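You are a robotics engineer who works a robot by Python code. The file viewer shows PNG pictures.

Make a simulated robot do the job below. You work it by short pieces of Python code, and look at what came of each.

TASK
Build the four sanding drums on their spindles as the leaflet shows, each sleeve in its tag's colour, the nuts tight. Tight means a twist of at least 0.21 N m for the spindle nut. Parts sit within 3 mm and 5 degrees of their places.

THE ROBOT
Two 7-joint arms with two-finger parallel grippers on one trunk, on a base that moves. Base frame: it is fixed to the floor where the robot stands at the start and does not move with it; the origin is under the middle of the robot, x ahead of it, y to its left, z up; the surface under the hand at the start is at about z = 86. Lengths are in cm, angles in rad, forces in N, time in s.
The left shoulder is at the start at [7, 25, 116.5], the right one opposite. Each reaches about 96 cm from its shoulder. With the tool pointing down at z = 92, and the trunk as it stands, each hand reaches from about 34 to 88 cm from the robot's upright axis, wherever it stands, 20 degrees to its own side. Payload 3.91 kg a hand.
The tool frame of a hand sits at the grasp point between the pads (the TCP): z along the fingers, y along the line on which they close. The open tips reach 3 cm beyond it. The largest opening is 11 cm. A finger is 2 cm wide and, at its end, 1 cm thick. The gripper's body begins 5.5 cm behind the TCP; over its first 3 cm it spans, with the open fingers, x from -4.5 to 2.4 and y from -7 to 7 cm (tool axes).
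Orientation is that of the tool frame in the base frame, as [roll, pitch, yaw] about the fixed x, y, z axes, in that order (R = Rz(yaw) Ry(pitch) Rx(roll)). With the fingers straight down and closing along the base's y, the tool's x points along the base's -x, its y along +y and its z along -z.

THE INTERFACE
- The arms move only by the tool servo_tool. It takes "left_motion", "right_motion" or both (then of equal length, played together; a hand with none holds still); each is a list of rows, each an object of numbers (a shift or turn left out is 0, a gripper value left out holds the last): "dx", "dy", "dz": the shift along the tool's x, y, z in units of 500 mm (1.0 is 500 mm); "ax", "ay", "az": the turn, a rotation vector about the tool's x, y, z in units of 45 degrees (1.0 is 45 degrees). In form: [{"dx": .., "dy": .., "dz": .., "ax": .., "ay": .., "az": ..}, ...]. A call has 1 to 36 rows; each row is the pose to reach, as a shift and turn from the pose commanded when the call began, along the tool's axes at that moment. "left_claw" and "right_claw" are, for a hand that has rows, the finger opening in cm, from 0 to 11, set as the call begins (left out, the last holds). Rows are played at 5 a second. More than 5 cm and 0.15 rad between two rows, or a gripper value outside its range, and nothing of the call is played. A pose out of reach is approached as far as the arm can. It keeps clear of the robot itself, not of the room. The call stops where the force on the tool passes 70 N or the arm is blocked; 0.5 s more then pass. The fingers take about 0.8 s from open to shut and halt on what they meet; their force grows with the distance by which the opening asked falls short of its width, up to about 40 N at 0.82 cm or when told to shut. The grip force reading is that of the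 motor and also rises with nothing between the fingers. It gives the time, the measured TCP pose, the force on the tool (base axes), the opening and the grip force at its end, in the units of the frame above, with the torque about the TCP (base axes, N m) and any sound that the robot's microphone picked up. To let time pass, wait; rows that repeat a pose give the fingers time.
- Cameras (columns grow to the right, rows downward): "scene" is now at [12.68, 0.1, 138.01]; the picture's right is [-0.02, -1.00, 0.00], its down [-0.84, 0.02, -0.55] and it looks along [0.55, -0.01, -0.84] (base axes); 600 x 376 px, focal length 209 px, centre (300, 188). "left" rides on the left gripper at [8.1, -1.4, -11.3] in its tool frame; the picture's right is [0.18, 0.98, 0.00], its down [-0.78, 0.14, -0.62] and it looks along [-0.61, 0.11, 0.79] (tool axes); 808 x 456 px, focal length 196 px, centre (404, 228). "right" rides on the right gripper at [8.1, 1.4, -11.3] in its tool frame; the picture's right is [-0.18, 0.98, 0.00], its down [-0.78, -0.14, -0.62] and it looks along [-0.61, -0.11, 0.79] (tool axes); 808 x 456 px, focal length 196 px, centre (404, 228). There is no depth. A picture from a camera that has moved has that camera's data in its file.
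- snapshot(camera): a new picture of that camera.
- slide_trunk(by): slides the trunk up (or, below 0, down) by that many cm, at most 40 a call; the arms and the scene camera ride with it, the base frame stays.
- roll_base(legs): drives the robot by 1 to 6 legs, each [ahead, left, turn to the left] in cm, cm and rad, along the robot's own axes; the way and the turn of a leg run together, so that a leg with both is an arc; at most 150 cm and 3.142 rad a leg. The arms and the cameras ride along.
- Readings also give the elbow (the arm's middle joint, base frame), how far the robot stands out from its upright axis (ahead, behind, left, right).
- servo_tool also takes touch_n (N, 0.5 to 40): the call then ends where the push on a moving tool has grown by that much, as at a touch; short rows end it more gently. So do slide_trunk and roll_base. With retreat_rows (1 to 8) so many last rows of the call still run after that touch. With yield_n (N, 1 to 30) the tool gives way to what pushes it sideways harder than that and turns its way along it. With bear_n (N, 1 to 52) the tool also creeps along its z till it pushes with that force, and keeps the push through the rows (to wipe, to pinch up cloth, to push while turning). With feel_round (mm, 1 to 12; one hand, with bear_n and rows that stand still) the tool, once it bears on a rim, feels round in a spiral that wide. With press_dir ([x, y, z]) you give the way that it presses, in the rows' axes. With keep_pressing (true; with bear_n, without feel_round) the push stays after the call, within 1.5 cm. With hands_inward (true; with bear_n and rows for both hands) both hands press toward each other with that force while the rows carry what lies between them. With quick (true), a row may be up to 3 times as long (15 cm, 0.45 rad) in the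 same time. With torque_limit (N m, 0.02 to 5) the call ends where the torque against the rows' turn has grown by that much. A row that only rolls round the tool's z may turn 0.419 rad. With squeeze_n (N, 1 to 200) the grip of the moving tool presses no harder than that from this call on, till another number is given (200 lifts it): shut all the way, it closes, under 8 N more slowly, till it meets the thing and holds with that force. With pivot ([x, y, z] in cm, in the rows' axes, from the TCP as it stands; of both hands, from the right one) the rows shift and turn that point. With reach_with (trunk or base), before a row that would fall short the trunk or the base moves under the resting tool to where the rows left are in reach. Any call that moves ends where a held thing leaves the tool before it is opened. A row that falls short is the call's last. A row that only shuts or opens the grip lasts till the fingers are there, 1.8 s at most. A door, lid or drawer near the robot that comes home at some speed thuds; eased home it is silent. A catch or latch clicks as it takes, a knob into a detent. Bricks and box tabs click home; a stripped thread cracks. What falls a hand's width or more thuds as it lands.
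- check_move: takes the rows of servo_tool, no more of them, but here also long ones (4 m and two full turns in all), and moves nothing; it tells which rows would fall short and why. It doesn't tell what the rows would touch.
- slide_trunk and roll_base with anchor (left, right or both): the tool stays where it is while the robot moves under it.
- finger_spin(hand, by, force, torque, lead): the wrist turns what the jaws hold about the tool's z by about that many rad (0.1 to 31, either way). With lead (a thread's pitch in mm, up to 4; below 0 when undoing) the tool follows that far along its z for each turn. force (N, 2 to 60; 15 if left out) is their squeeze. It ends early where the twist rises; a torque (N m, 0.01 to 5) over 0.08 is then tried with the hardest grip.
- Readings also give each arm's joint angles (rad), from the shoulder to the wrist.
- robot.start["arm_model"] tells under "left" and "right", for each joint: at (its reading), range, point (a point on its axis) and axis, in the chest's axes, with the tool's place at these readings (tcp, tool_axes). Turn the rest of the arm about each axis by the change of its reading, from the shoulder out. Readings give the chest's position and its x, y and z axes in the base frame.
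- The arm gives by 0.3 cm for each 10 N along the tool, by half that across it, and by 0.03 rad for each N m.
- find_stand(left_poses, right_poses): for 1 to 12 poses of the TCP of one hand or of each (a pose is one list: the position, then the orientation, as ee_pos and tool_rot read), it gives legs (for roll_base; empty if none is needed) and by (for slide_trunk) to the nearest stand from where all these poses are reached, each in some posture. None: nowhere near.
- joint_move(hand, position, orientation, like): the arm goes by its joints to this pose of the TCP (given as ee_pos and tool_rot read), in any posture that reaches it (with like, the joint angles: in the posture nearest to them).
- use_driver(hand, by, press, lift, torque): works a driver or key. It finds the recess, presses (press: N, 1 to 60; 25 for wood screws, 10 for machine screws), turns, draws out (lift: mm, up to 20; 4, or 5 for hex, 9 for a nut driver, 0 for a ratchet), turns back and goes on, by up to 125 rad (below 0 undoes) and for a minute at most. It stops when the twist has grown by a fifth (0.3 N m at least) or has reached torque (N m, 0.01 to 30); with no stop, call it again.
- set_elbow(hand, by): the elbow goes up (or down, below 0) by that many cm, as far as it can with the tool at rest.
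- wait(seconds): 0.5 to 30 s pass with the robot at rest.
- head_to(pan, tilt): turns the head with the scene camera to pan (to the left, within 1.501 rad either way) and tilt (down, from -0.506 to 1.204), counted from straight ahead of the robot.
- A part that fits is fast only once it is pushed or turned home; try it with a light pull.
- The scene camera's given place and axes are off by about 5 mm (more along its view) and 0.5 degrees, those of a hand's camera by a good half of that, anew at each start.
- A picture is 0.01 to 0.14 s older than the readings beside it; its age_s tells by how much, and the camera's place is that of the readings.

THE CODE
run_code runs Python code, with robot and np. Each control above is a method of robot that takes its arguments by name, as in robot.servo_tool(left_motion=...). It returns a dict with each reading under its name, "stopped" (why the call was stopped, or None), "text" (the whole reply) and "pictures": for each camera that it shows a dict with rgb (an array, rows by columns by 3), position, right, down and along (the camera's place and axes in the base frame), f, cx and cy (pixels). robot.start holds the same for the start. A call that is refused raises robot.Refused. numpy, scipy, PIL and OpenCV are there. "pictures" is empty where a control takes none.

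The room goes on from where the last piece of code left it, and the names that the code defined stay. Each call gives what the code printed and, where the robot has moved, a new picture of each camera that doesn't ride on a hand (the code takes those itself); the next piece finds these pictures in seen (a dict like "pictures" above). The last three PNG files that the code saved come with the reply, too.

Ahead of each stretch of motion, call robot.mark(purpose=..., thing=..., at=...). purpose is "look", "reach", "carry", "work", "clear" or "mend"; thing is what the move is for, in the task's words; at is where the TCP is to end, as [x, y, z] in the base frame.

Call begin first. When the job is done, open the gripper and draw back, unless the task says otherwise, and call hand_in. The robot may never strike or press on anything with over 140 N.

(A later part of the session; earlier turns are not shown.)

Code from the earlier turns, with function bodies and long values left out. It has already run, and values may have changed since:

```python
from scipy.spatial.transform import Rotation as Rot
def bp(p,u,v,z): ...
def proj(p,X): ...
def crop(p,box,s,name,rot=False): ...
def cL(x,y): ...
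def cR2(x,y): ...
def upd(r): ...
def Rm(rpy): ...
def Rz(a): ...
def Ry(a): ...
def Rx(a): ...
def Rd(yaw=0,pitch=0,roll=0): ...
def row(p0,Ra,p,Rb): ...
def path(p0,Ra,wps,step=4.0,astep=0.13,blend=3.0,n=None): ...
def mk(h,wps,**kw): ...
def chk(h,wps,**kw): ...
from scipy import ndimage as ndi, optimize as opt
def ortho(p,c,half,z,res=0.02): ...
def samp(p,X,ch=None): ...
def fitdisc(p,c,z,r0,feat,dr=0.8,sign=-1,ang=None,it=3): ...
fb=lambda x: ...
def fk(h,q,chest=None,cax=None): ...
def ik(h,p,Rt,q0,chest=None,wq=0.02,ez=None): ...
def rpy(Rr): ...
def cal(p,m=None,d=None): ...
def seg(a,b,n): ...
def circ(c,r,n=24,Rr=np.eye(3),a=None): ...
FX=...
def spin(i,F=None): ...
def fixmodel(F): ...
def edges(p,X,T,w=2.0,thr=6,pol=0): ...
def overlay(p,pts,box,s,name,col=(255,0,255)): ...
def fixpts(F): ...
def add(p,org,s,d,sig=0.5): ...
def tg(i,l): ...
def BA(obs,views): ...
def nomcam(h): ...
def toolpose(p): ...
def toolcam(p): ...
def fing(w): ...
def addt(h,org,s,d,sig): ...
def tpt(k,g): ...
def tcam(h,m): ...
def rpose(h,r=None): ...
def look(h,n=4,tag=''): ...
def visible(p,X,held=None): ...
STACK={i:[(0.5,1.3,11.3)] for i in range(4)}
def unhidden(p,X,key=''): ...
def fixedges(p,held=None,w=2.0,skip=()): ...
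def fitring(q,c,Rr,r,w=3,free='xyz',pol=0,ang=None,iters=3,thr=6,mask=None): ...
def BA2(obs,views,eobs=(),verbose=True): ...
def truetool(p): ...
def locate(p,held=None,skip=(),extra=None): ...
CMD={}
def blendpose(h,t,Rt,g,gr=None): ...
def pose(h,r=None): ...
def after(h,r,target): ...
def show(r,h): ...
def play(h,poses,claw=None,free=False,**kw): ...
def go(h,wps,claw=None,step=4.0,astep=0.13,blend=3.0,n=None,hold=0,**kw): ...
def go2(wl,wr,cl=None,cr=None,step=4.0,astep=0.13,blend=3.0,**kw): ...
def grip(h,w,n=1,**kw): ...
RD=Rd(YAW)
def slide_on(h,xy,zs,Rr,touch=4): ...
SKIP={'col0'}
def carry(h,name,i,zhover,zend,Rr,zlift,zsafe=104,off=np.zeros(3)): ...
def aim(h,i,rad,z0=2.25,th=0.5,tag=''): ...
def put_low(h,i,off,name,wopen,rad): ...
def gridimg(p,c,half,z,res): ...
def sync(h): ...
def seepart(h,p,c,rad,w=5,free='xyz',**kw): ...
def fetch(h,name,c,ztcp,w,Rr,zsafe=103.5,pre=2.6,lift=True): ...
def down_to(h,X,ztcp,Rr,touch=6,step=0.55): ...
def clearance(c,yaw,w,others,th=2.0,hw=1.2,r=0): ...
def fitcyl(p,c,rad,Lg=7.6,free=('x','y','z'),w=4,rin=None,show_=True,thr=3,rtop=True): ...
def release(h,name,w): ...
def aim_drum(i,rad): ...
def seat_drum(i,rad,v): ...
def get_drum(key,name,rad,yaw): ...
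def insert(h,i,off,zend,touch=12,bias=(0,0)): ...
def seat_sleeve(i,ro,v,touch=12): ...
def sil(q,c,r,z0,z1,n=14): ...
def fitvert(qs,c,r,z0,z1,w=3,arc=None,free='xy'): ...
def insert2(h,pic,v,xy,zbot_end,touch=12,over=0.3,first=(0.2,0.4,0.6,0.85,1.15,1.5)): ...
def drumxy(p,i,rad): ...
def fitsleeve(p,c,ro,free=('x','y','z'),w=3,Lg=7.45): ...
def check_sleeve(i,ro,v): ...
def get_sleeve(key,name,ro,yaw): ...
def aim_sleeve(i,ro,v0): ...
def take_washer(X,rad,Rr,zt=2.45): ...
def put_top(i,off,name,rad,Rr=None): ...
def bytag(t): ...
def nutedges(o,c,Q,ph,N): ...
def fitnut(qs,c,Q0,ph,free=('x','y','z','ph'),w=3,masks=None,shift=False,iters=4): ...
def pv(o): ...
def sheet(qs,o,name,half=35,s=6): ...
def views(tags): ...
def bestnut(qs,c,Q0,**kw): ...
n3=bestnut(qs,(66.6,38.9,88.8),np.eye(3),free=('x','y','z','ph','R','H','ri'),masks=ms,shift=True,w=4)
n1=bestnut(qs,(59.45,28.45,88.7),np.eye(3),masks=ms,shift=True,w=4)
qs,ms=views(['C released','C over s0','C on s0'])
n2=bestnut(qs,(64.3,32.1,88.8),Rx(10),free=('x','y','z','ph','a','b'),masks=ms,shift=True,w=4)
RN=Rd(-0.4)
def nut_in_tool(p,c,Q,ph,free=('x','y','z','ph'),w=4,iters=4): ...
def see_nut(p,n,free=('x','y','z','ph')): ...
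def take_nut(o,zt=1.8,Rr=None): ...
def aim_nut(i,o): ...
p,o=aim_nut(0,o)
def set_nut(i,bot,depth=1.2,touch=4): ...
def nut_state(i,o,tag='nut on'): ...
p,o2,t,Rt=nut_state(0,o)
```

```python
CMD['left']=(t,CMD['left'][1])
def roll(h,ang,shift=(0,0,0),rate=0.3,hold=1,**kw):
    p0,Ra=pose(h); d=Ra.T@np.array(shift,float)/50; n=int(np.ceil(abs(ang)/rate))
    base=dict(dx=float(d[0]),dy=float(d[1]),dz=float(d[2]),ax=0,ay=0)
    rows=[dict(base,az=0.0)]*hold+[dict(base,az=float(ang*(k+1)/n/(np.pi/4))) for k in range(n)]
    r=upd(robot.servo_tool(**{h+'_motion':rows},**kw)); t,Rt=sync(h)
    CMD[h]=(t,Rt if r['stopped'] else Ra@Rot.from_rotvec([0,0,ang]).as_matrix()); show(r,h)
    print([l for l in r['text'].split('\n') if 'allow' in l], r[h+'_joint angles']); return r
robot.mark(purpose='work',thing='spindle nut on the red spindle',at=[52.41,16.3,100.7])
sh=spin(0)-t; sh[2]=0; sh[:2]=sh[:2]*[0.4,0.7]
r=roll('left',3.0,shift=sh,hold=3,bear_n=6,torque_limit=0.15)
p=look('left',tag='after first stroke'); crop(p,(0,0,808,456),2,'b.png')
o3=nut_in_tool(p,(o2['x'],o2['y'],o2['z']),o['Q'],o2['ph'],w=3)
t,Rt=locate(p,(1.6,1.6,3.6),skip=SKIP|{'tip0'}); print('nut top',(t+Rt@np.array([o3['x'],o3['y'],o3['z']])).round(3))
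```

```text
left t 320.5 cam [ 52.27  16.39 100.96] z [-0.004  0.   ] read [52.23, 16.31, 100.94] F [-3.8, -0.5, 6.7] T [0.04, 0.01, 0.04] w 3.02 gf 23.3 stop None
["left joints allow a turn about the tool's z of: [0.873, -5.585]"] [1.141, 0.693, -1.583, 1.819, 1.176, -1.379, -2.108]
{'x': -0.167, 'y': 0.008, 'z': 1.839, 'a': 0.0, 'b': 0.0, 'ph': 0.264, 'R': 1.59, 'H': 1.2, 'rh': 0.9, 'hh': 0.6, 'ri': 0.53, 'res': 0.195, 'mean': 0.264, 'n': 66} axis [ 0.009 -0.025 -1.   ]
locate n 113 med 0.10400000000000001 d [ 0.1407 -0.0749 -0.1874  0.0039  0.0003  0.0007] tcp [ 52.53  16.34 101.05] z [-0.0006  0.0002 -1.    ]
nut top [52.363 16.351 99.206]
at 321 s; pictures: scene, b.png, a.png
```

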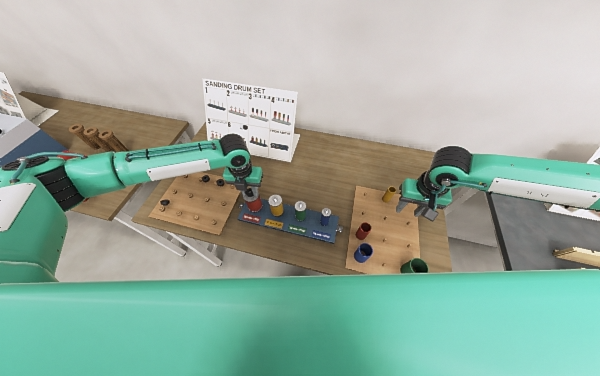

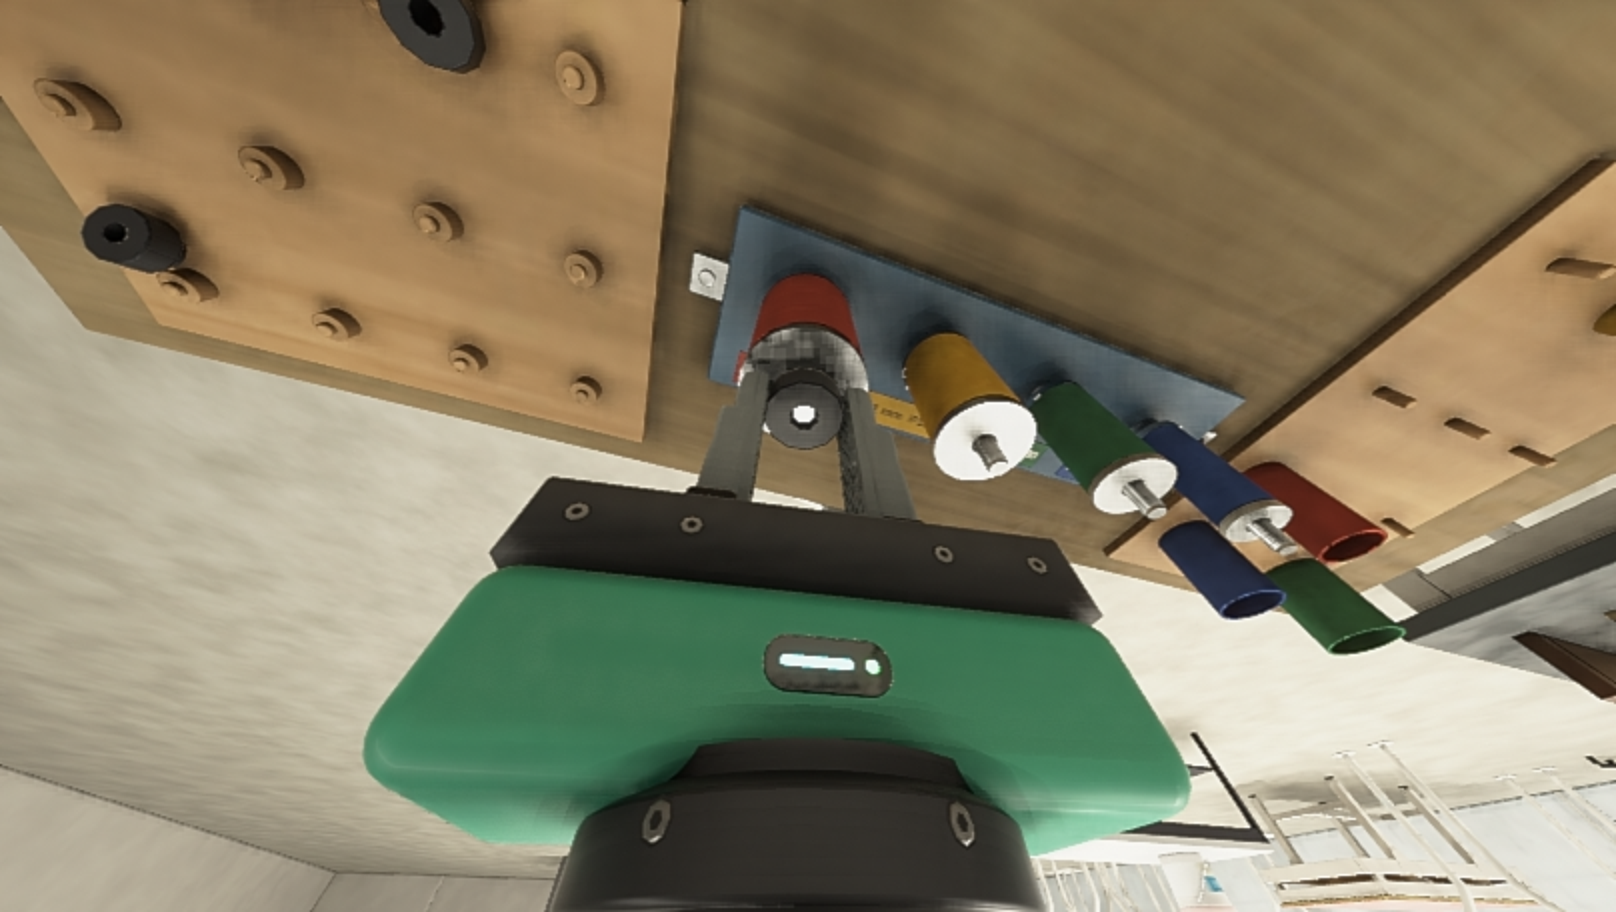

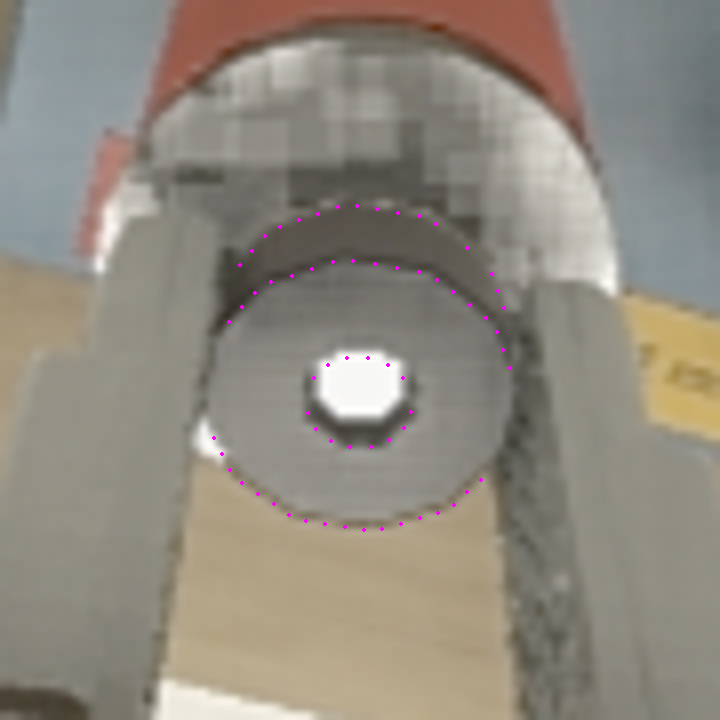

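```python
r=upd(robot.finger_spin(hand='left',by=25,force=15,torque=0.3,lead=1.5)); print(r['text'])
CMD['left']=sync('left')
p=look('left',tag='after spin 0'); crop(p,(0,0,808,456),2,'b.png')
```

```text
time: 379.0
left_ee_pos: [52.31, 16.43, 100.61]
left_tool_rot: [3.138, 0.006, -0.659]
left_contact_force: [-0.7, 0.5, -0.4]
left_mean force: [-0.04, 0.15, -0.28]
left_torque: [0.0, 0.03, 0.0]
left_grip_width: 4.75
left_gripper_force: 0.1
left_joint angles: [1.012, 0.684, -1.422, 1.815, 1.108, -1.473, -2.679]
left_elbow: [34.26, 48.71, 124.66]
right_ee_pos: [40.85, -33.81, 106.95]
right_tool_rot: [-3.141, 0.004, 2.867]
right_contact_force: [-0.3, -0.7, -0.4]
right_mean force: [-0.16, 0.06, 0.09]
right_torque: [0.01, -0.02, 0.05]
right_grip_width: 4.28
right_gripper_force: 0.0
right_joint angles: [1.433, 1.26, -1.897, 2.224, -1.902, 1.237, -1.841]
right_elbow: [20.77, -62.21, 138.91]
trunk travel left (down, up): [-84.8, 9.2]
robot x, y, heading: [-0.01, 0.14, -0.003]
stands out: [62.2, 29.0, 56.1, 70.3]
chest position: [0.37, -0.01, 141.2]
chest axes: [[1.0, 0.0, -0.0033], [0.0, 1.0, 0.0007], [0.0033, -0.0007, 1.0]]
head pan, tilt: [-0.023, 0.986]
fingers rolled: 16.232
strokes: 6
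at 379 s; pictures: scene, b.png
```

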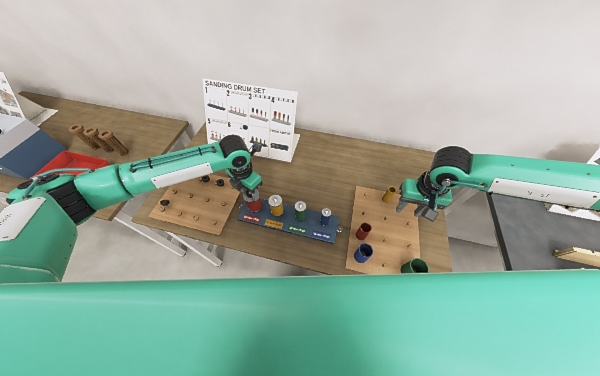

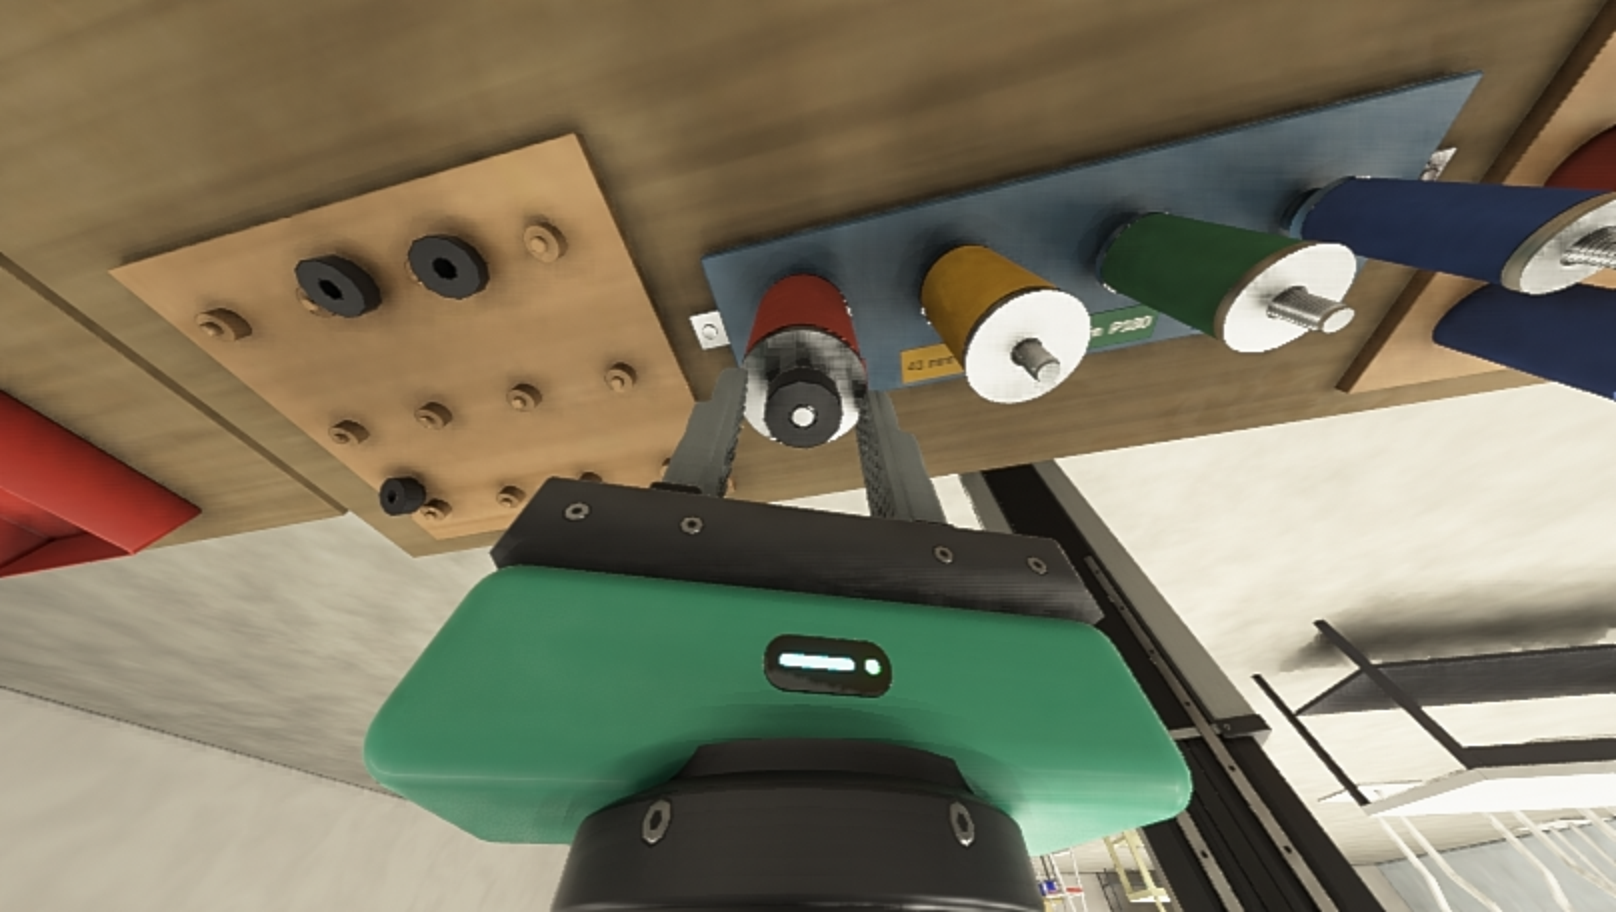

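```python
print(r['stopped'],[k for k in r if k not in robot.start])
def nut_height(i,p,z=98.95):
    t,Rt=locate(p,(1.6,1.6,3.6),skip=SKIP|{f'tip{i}'}); q=cal(p,d=p['d'])
    o=bestnut([q],spin(i)*[1,1,0]+[0,0,z],np.eye(3),masks=[lambda X:visible(p,X)],w=3); pv(o); sheet([q],o,'a.png',45,8)
    vt=fitring(q,spin(i)+[0,0,FX['th']],np.eye(3),FX['tr'],free='xy',w=2); print('tip',vt)
    return o,t,Rt
o4,t,Rt=nut_height(0,p)
print(fitring(cal(p,d=p['d']),spin(1)+[0,0,9.83],np.eye(3),2.35,free='xyz'))
```

```text
None ['left_mean force', 'right_mean force', 'fingers rolled', 'strokes']
locate n 75 med 0.236 d [ 0.025  -0.1279 -0.0261 -0.0012  0.0003  0.0005] tcp [ 52.28  16.37 100.64] z [-0.0112 -0.0002 -0.9999]
{'x': 52.17, 'y': 16.465, 'z': 98.765, 'a': 0.0, 'b': 0.0, 'ph': 0.14, 'R': 1.59, 'H': 1.2, 'rh': 0.9, 'hh': 0.6, 'ri': 0.53, 'res': 0.104, 'mean': 0.23, 'n': 77} axis [0. 0. 1.]
tip {'x': 52.265, 'y': 16.421, 'z': 98.927, 'r': 0.405, 'a': 0.0, 'b': 0.0, 'res': 0.1, 'n': 72}
{'x': 49.891, 'y': 7.629, 'z': 97.254, 'r': 2.35, 'a': 0.0, 'b': 0.0, 'res': 0.09, 'n': 72}
at 379 s; pictures: a.png
```

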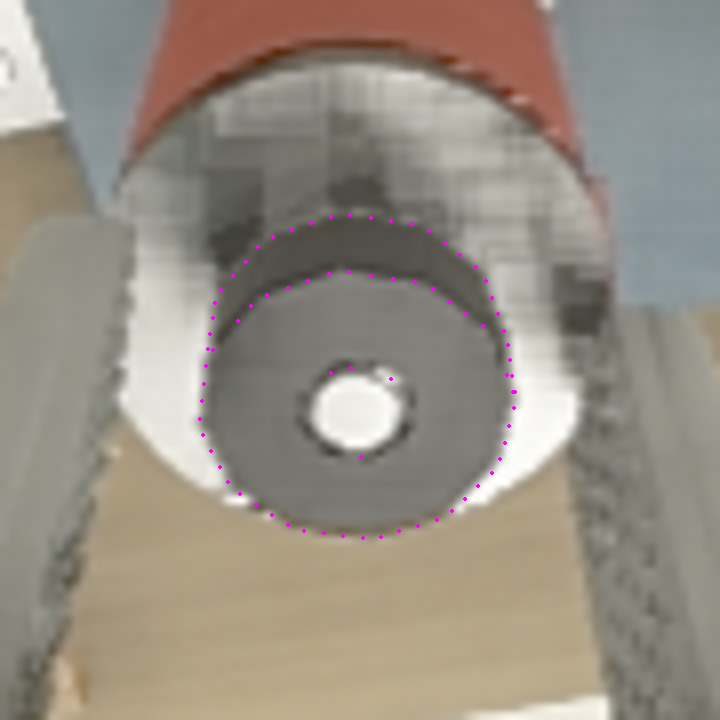

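```python
r=upd(robot.finger_spin(hand='left',by=10,force=15,torque=0.3,lead=1.5)); print(r['stopped']); print('\n'.join(l for l in r['text'].split('\n') if not l.startswith(('right','trunk','robot x','stands','chest','head'))))
CMD['left']=sync('left')
p=look('left',tag='after spin 0b'); crop(p,(330,140,480,260),8,'b.png')
```

```text
the twist at the wrist rose to the torque asked for
time: 413.2
left_ee_pos: [52.34, 16.33, 100.74]
left_tool_rot: [-3.136, -0.008, 2.372]
left_contact_force: [0.2, 0.0, -0.5]
left_mean force: [-0.49, 0.0, -0.1]
left_torque: [0.0, 0.0, 0.01]
left_grip_width: 4.74
left_gripper_force: 0.0
left_joint angles: [0.646, 0.555, -0.923, 1.812, 0.848, -1.766, 0.155]
left_elbow: [29.01, 44.72, 114.34]
fingers rolled: 3.211
strokes: 4
stopped: the twist at the wrist rose to the torque asked for
at 413 s; pictures: scene, b.png
```

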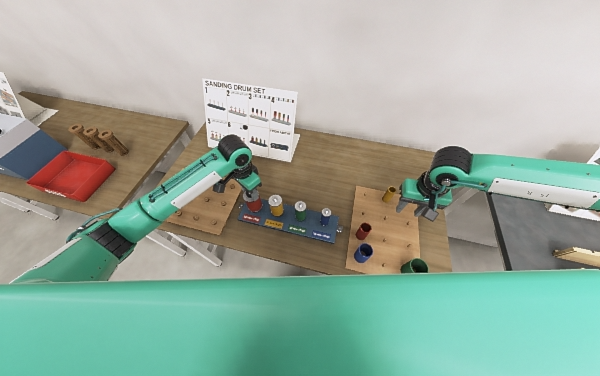

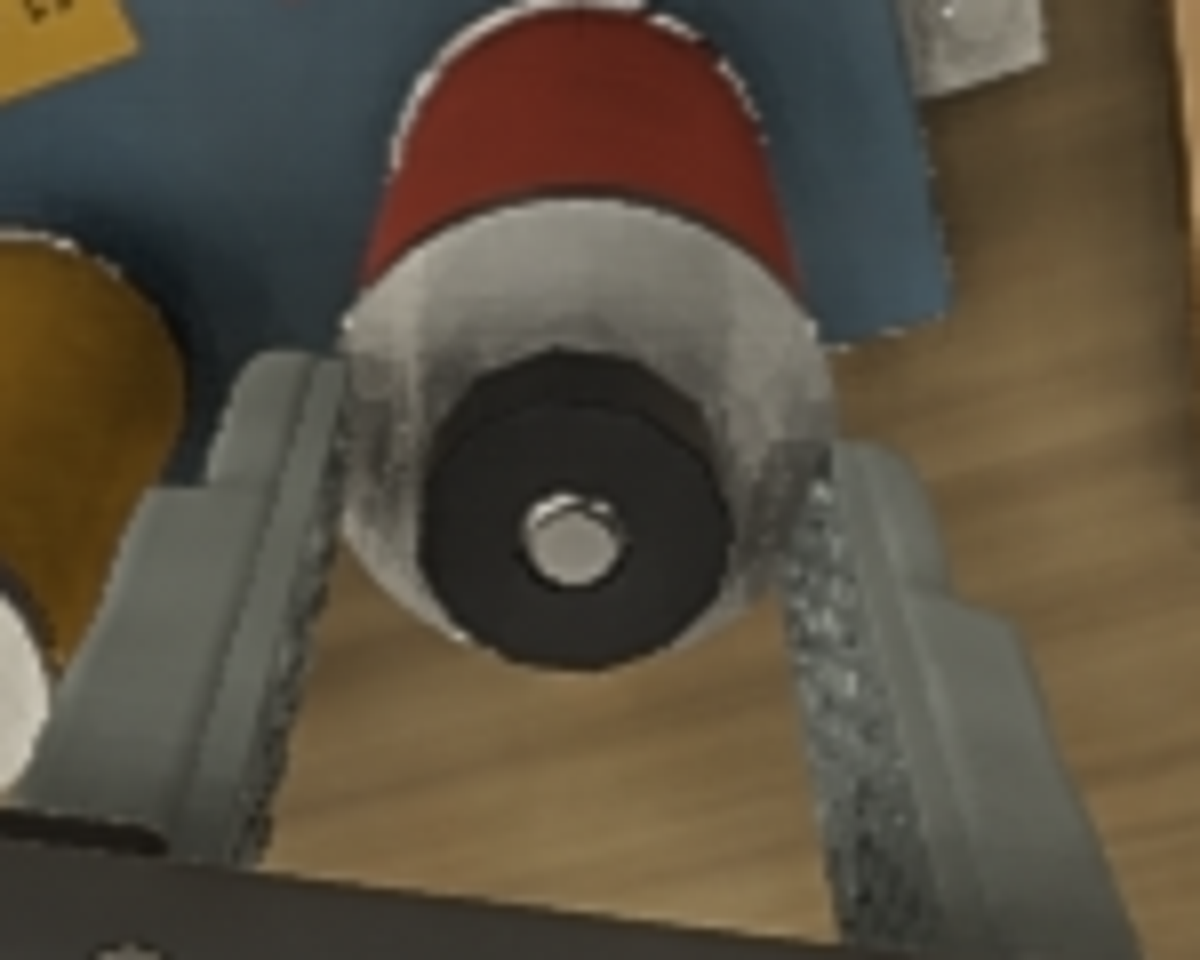

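```python
STACK[0].append((1.6,9.85,11.65)); SKIP.add('tip0')
def nut_grasp_R(n,yaw_near):
    "tool z against the nut's axis, fingers on flats, near the given yaw"
    Q=n['Q']; best=None
    for k in range(12):
        a=n['ph']+np.pi/12+k*np.pi/6; y=Q@np.array([np.cos(a),np.sin(a),0]); z=-Q[:,2]; Rr=np.array([np.cross(y,z),y,z]).T
        yaw=np.degrees(np.arctan2(-y[0],y[1])); d=abs((yaw-yaw_near+180)%360-180)
        if best is None or d<best[0]: best=(d,yaw,Rr)
    print('yaw',round(best[1],1),'z',best[2][:,2].round(3)); return best[2]
def fetch_nut(name,n,Rr,via=None,w=4.5):
    c=np.array([n['x'],n['y'],n['z']]); ax=-Rr[:,2]; p0,Ra=pose('left')
    robot.mark(purpose='reach',thing=name,at=[float(a) for a in c+ax*1.8])
    d=c[:2]-p0[:2]; u=d/np.linalg.norm(d); pre=c+ax*4.5
    from scipy.spatial.transform import Slerp
    Rh=Slerp([0,1],Rot.from_matrix([Ra,Rr]))(0.7).as_matrix()
    wps=[((p0[0],p0[1],104.0),Ra),((*(pre[:2]-u*7),103.5),Rh),(pre+ax*3,Rr),(pre,Rr)]
    r=go('left',wps,claw=w,step=3.2,blend=1.5); print(r['left_joint angles'],r['left_elbow'])
    p=look('left',tag='above '+name); return p,see_nut(p,n,free=('x','y','z','ph','a','b'))
R2n=nut_grasp_R(n2,-98)
chk('left',[((52.3,16.3,104),pose('left')[1]),(np.array([64.4,32.3,88.65])-R2n[:,2]*4.5,R2n),(np.array([64.4,32.3,88.65])-R2n[:,2]*1.8,R2n)])
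n2.update(x=64.4,y=32.3,z=88.65)
p,o=fetch_nut('spindle nut for the yellow drum',n2,R2n)
crop(p,(290,100,520,290),4,'b.png')
```

```text
yaw -99.9 z [ 0.025  0.203 -0.979]
every row is in reach
left t 416.0 cam [64.42 31.38 92.9 ] z [0.025 0.198] read [64.43, 31.42, 92.95] F [-0.2, 0.9, -0.7] T [-0.01, 0.01, -0.02] w 4.53 gf 0.0 stop None
[0.845, 0.616, -1.138, 1.293, 0.845, -1.478, -1.124] [32.81, 46.94, 119.45]
{'x': 0.396, 'y': -0.549, 'z': 3.769, 'a': -0.374, 'b': 0.046, 'ph': 0.058, 'R': 1.59, 'H': 1.2, 'rh': 0.9, 'hh': 0.6, 'ri': 0.53, 'res': 0.149, 'mean': 0.269, 'n': 65} axis [ 0.363 -0.019 -0.931]
at 416 s; pictures: scene, a.png, b.png
```

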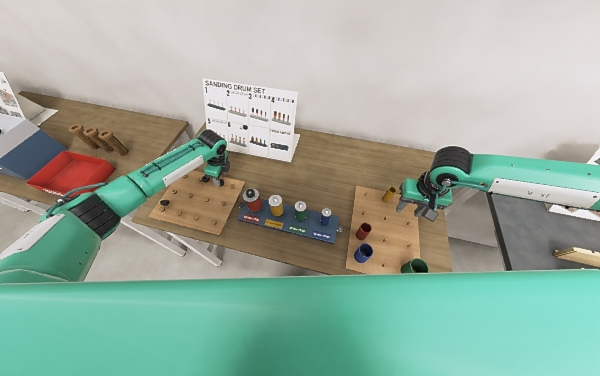

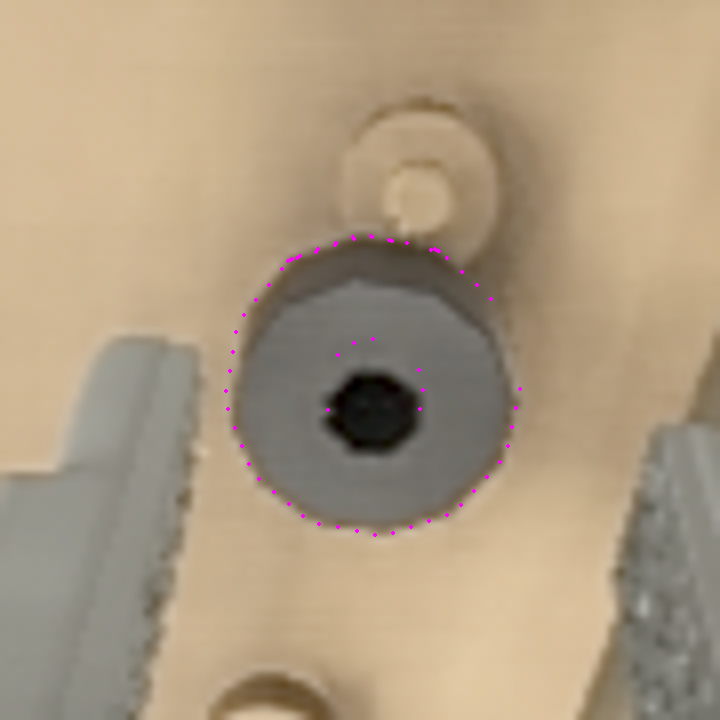

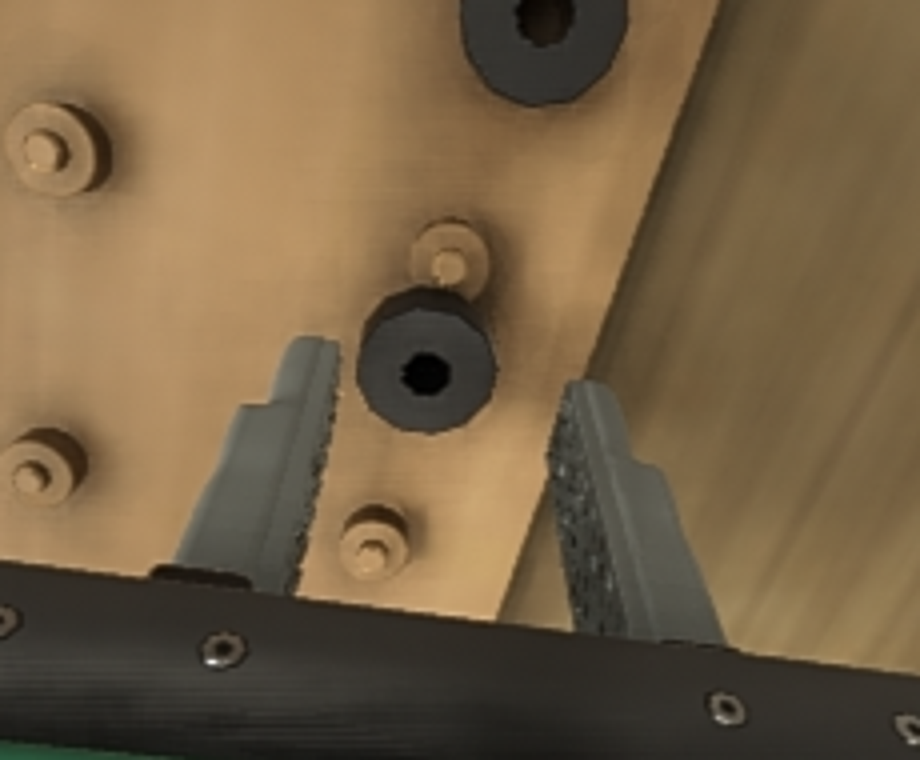

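```python
def see_nut(p,n,tilt=True):
    t,Rt=p['tcp'],p['R']; tc=toolcam(p); c=Rt.T@(np.array([n['x'],n['y'],n['z']])-t); Q=Rt.T@n['Q']
    u,v_=proj(tc,c); g=ndi.gaussian_filter(p['rgb'].astype(float).sum(2),2.0); u0,v0=int(u)-13,int(v_)-13
    k=np.unravel_index(g[v0:v0+27,u0:u0+27].argmin(),(27,27)); c=bp(tc,u0+k[1]+.5,v0+k[0]+.5,c[2])
    pz=dict(p,tcp=np.zeros(3),R=np.eye(3),w=p['w']+0.5); m=[lambda X:visible(pz,X)]
    o=min([fitnut([tc],c,Q,n['ph']+d,masks=m,w=3) for d in (0,0.17,-0.17)],key=lambda o:o['mean']); pv(o)
    if tilt: o=fitnut([tc],(o['x'],o['y'],o['z']),o['Q'],o['ph'],free=('x','y','z','ph','a','b'),masks=m,w=2); pv(o)
    sheet([tc],o,'a.png',45,8); return o
o=see_nut(p,n2)
def to_base(p,o):
    t,Rt=pose('left'); c=t+Rt@np.array([o['x'],o['y'],o['z']]); return dict(x=c[0],y=c[1],z=c[2],Q=Rt@o['Q'],ph=o['ph'])
nb=to_base(p,o); print(nb)
qs,ms=views(['C released','C over s0','above spindle nut for the yellow drum','after spin 0','above n1'])
nn=fitnut(qs,(nb['x'],nb['y'],nb['z']),nb['Q'],nb['ph'],free=('x','y','z','ph','a','b'),masks=ms,shift=True,w=4); pv(nn); sheet(qs,nn,'b.png',30,5)
```

```text
{'x': -0.168, 'y': -0.494, 'z': 4.275, 'a': 0.0, 'b': 0.0, 'ph': 0.072, 'R': 1.59, 'H': 1.2, 'rh': 0.9, 'hh': 0.6, 'ri': 0.53, 'res': 0.148, 'mean': 0.223, 'n': 89} axis [-0.005  0.001 -1.   ]
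{'x': -0.156, 'y': -0.478, 'z': 4.244, 'a': 0.017, 'b': 0.04, 'ph': 0.057, 'R': 1.59, 'H': 1.2, 'rh': 0.9, 'hh': 0.6, 'ri': 0.53, 'res': 0.115, 'mean': 0.202, 'n': 93} axis [-0.014  0.043 -0.999]
{'x': np.float64(63.928482570039584), 'y': np.float64(32.17324118548811), 'z': np.float64(88.83433848186618), 'Q': array([[ 0.99987786, -0.00233474,  0.01545356],
       [ 0.00571281,  0.97495391, -0.22233364],
       [-0.01454742,  0.22239476,  0.97484816]]), 'ph': 0.057}
{'x': 64.11, 'y': 32.284, 'z': 88.659, 'a': -0.007, 'b': -0.027, 'ph': 0.084, 'R': 1.59, 'H': 1.2, 'rh': 0.9, 'hh': 0.6, 'ri': 0.53, 'res': 0.108, 'mean': 0.174, 'n': 331} axis [-0.012 -0.216  0.976]
at 416 s; pictures: a.png, b.png
```

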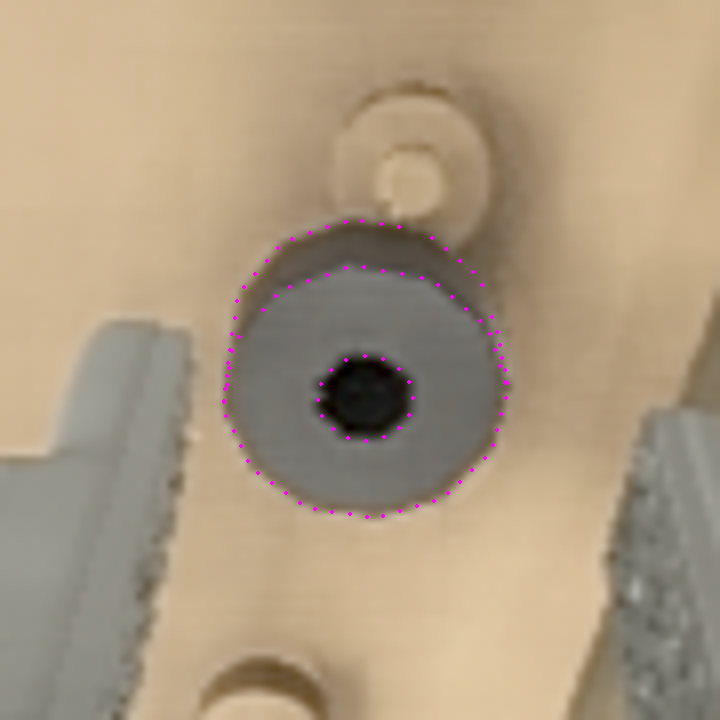

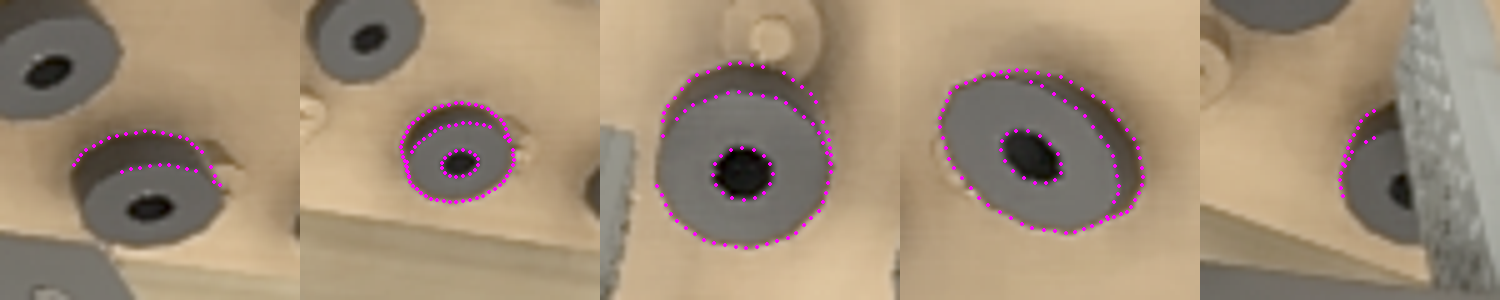

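```python
Rr=nut_grasp_R(nn,-100)
o.update(x=-0.165,y=-0.49,z=4.27,Q=pose('left')[1].T@nn['Q'],ph=nn['ph'])
o=take_nut(o,Rr=Rr)
r=carry('left','spindle nut onto the yellow spindle',1,99.7+o['z']+1.8,101,RD,97,zsafe=105,off=np.array([o['x'],0,0]))
p,o=aim_nut(1,o)
```

```text
yaw -100.0 z [ 0.012  0.216 -0.976]
left t 417.8 cam [64.02 31.76 90.59] z [0.015 0.212] read [64.06, 31.72, 90.58] F [-0.9, 0.0, -0.1] T [0.05, 0.02, -0.02] w 4.53 gf 0.1 stop None
{'x': -0.099, 'y': 0.019, 'z': 1.831, 'a': 0.0, 'b': 0.0, 'ph': 0.076, 'R': 1.59, 'H': 1.2, 'rh': 0.9, 'hh': 0.6, 'ri': 0.53, 'res': 0.118, 'mean': 0.21, 'n': 88} axis [-0.  0. -1.]
left t 418.8 cam [64.03 31.65 90.46] z [0.011 0.214] read [64.08, 31.61, 90.55] F [-1.0, 0.4, -0.7] T [-0.01, 0.02, -0.02] w 3.02 gf 22.7 stop None
{'x': -0.051, 'y': 0.003, 'z': 1.772, 'a': 0.01, 'b': -0.003, 'ph': 0.097, 'R': 1.59, 'H': 1.2, 'rh': 0.9, 'hh': 0.6, 'ri': 0.53, 'res': 0.109, 'mean': 0.179, 'n': 66} axis [-0.01  -0.001 -1.   ]
left t 423.8 cam [ 49.93   7.24 103.25] z [-0.    -0.003] read [49.95, 7.27, 103.3] F [0.5, -0.1, 0.9] T [0.04, -0.02, 0.06] w 3.02 gf 22.6 stop None
locate n 191 med 0.2 d [ 0.0196  0.0884 -0.0384  0.0002  0.0011  0.0014] tcp [ 49.96   7.24 103.29] z [-0.0009 -0.0012 -1.    ]
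{'x': -0.04, 'y': -0.02, 'z': 1.782, 'a': -0.015, 'b': -0.032, 'ph': 0.106, 'R': 1.59, 'H': 1.2, 'rh': 0.9, 'hh': 0.6, 'ri': 0.53, 'res': 0.083, 'mean': 0.179, 'n': 69} axis [-0.002 -0.035 -0.999]
bot [-0.037  0.044  3.581] spindle - hub [-0.074  0.173 -0.78 ]
at 424 s; pictures: scene, a.png, b.png
```

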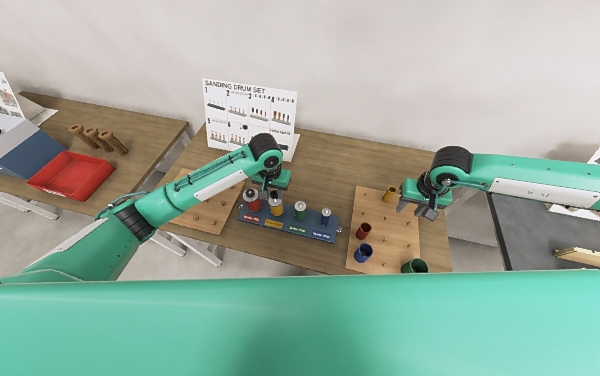

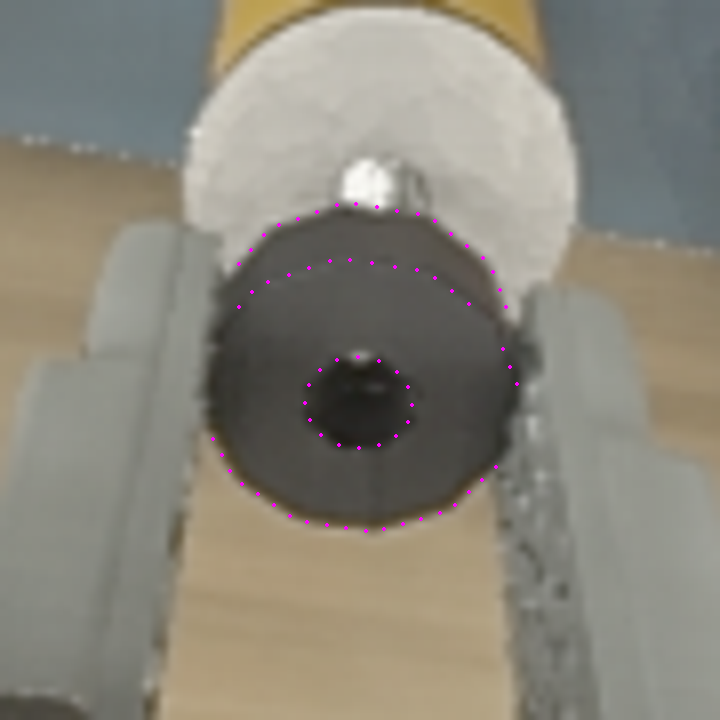

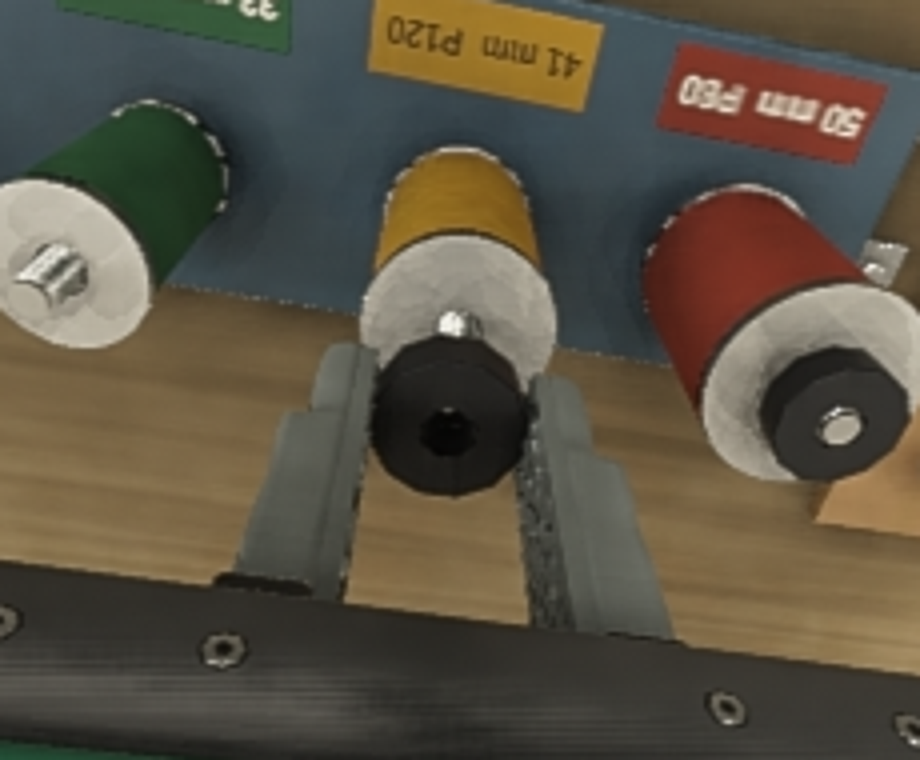

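```python
def start_nut(i,o,bot):
    r=set_nut(i,bot,depth=1.6)
    p,o2,t,Rt=nut_state(i,o); CMD['left']=(t,CMD['left'][1])
    c=t+Rt@np.array([o2['x'],0,o2['z']]); e=(spin(i)-c)[:2]; print('err',e.round(3))
    assert np.linalg.norm(e)<0.25
    robot.mark(purpose='work',thing=f'spindle nut on the {["red","yellow","green","blue"][i]} spindle',at=[float(spin(i)[0]),float(spin(i)[1]),100.7])
    r=roll('left',3.0,shift=[e[0]*0.8,e[1]*0.8,0],hold=3,bear_n=6,torque_limit=0.15)
    p=look('left',tag='after first stroke'); crop(p,(330,140,480,260),6,'b.png')
    return r
def tighten(i,by=25):
    for k in range(3):
        r=upd(robot.finger_spin(hand='left',by=by,force=15,torque=0.3,lead=1.5))
        print('\n'.join(l for l in r['text'].split('\n') if not l.startswith(('right','trunk','robot x','stands','chest','head','left_contact','left_torque','left_gripper'))))
        CMD['left']=sync('left')
        if r['stopped'] or r['left_ee_pos'][2]<100.35 or r['left_elbow'][2]<108: break
        by=10
    p=look('left',tag=f'after spin {i}'); crop(p,(330,140,480,260),6,'b.png'); return r
r=start_nut(1,o,np.array([-0.045,0.01,3.57]))
```

```text
left t 425.9 cam [ 49.83   7.61 102.37] z [-0.003 -0.001] read [49.76, 7.71, 102.4] F [0.0, -0.1, 0.0] T [-0.05, -0.02, 0.05] w 3.02 gf 23.1 stop stopped in row 8 (left hand): the force on the tool changed by as much as was asked; the commanded pose now lies on the row's line, as far along as the tool got
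    ["stopped in row 8 (left hand): the force on the tool changed by as much as was asked; the commanded pose now lies on the row's line, as far along as the tool got"]
locate n 181 med 0.196 d [ 0.1121  0.0865 -0.0237 -0.0002  0.0001 -0.0002] tcp [ 49.96   7.63 102.41] z [-0.0024 -0.0019 -1.    ]
{'x': -0.035, 'y': -0.022, 'z': 1.776, 'a': 0.0, 'b': 0.0, 'ph': 0.105, 'R': 1.59, 'H': 1.2, 'rh': 0.9, 'hh': 0.6, 'ri': 0.53, 'res': 0.087, 'mean': 0.18, 'n': 68} axis [-0.002 -0.035 -0.999]
nut top [ 49.98    7.592 100.637] hub bottom z 98.84 spindle [49.93   7.442 87.294]
err [-0.056 -0.171]
left t 429.0 cam [ 49.76   7.58 101.06] z [0.    0.001] read [49.8, 7.54, 101.03] F [-1.1, 1.0, 6.8] T [0.02, -0.01, 0.04] w 3.02 gf 23.0 stop None
["left joints allow a turn about the tool's z of: [1.047, -5.411]"] [1.11, 0.511, -1.571, 1.822, 1.122, -1.454, -1.939]
at 429 s; pictures: scene, a.png, b.png
```

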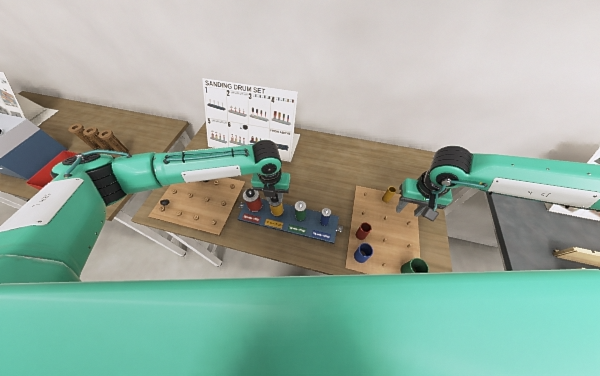

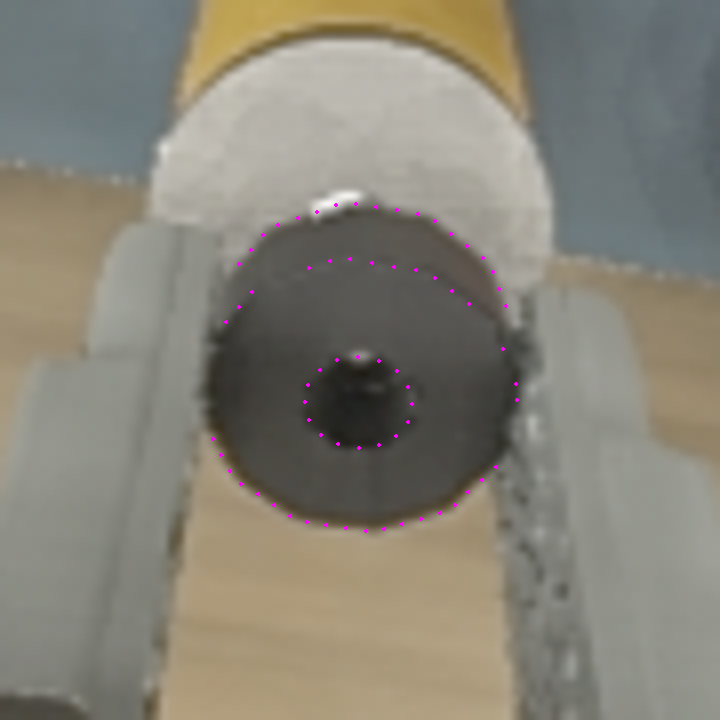

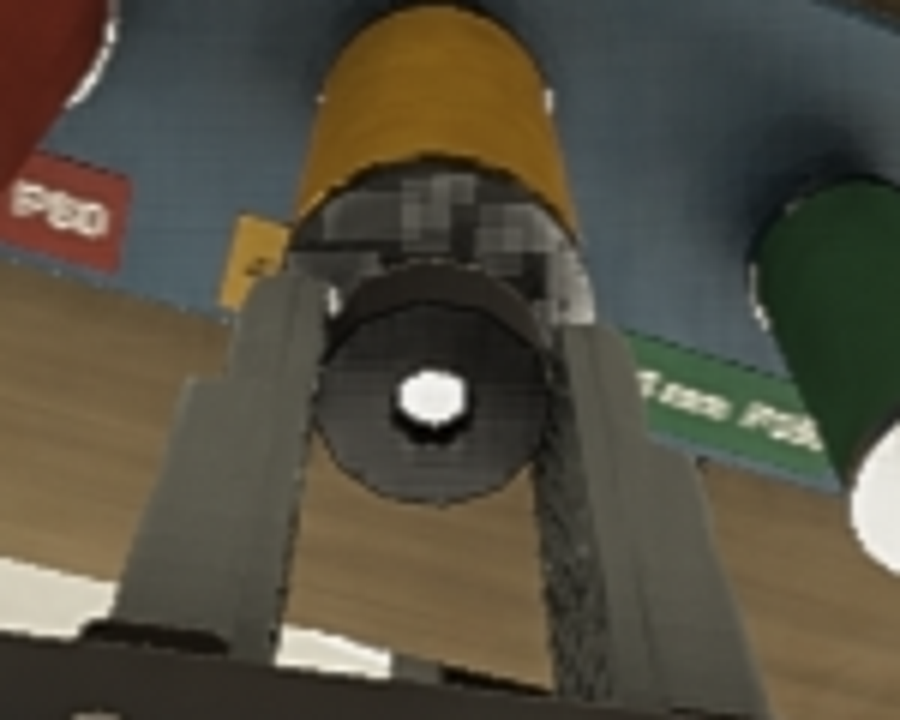

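```python
r=tighten(1)
```

```text
time: 489.2
left_ee_pos: [49.84, 7.51, 100.77]
left_tool_rot: [3.138, 0.009, -0.831]
left_mean force: [-0.3, 0.01, -0.68]
left_grip_width: 4.77
left_joint angles: [1.086, 0.51, -1.545, 1.813, 1.114, -1.473, -2.651]
left_elbow: [38.84, 42.63, 124.68]
fingers rolled: 16.406
strokes: 6
time: 513.0
left_ee_pos: [49.89, 7.48, 100.77]
left_tool_rot: [-3.13, 0.003, 0.911]
left_mean force: [-0.12, 0.12, -0.09]
left_grip_width: 4.71
left_joint angles: [0.873, 0.476, -1.279, 1.81, 0.967, -1.651, -1.012]
left_elbow: [35.31, 41.6, 118.48]
fingers rolled: 1.484
strokes: 3
stopped: the twist at the wrist rose to the torque asked for
at 513 s; pictures: scene, b.png
```

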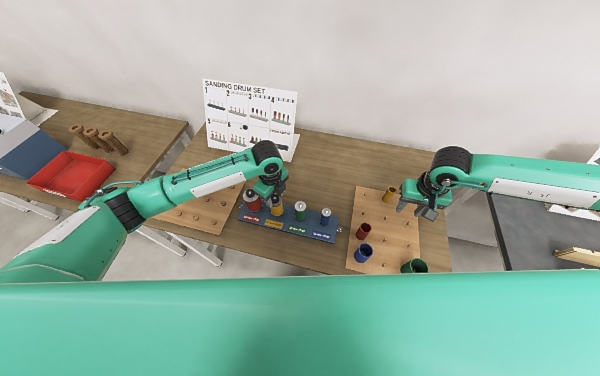

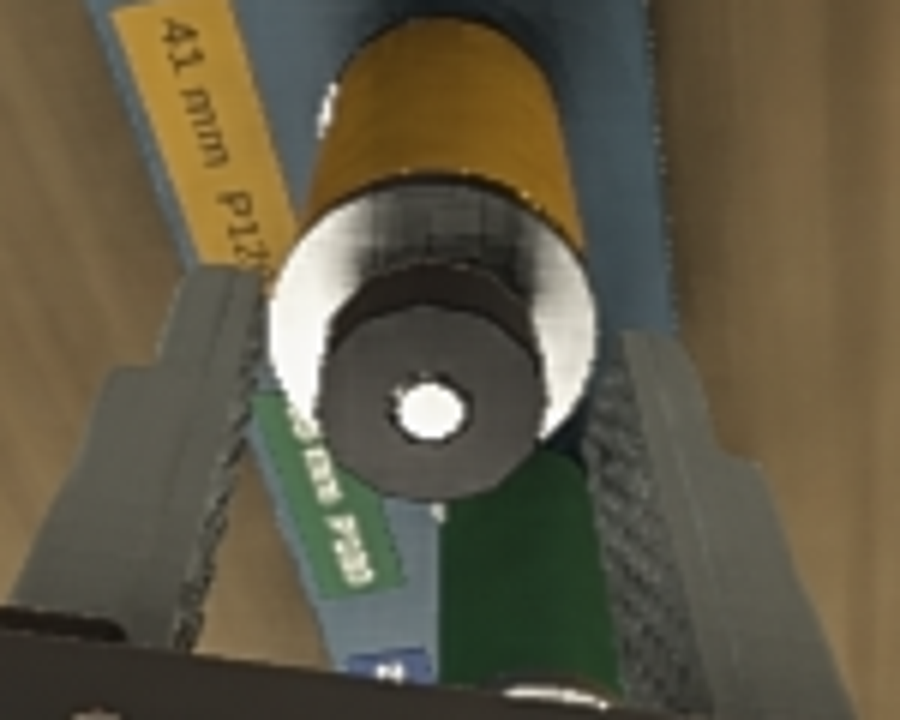

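```python
STACK[1].append((1.6,9.85,11.65)); SKIP.add('tip1')
qs,ms=views(['atH2','aboveH','above spindle nut for the yellow drum','after spin 0'])
n3=fitnut(qs,(66.54,39.08,88.68),np.eye(3),n3['ph'],free=('x','y','z','ph','a','b'),masks=ms,shift=True,w=4); pv(n3); sheet(qs,n3,'c.png',40,4)
assert n3['Q'][2,2]>0.998
n3['Q']=np.eye(3)
R3n=nut_grasp_R(n3,-88)
p,o=fetch_nut('spindle nut for the green drum',n3,R3n)
crop(p,(290,100,520,290),4,'b.png')
```

```text
{'x': 66.417, 'y': 39.08, 'z': 88.609, 'a': 0.008, 'b': 0.002, 'ph': 0.389, 'R': 1.59, 'H': 1.2, 'rh': 0.9, 'hh': 0.6, 'ri': 0.53, 'res': 0.127, 'mean': 0.233, 'n': 363} axis [ 0.002 -0.008  1.   ]
yaw -82.7 z [-0. -0. -1.]
left t 517.0 cam [66.58 38.97 92.93] z [ 0.005 -0.005] read [66.5, 38.95, 92.96] F [-0.2, 0.2, 0.0] T [0.05, -0.02, 0.0] w 4.5 gf 0.0 stop None
[0.84, 0.688, -1.025, 1.119, 1.066, -1.356, -1.117] [31.52, 48.98, 120.75]
Traceback (most recent call last):
  File "code88", line 8, in <module>
    p,o=fetch_nut('spindle nut for the green drum',n3,R3n)
        ~~~~~~~~~^^^^^^^^^^^^^^^^^^^^^^^^^^^^^^^^^^^^^^^^^
  File "code83", line 19, in fetch_nut
    p=look('left',tag='above '+name); return p,see_nut(p,n,free=('x','y','z','ph','a','b'))
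                                               ~~~~~~~^^^^^^^^^^^^^^^^^^^^^^^^^^^^^^^^^^^^^
TypeError: see_nut() got an unexpected keyword argument 'free'
at 517 s; pictures: scene, c.png
```

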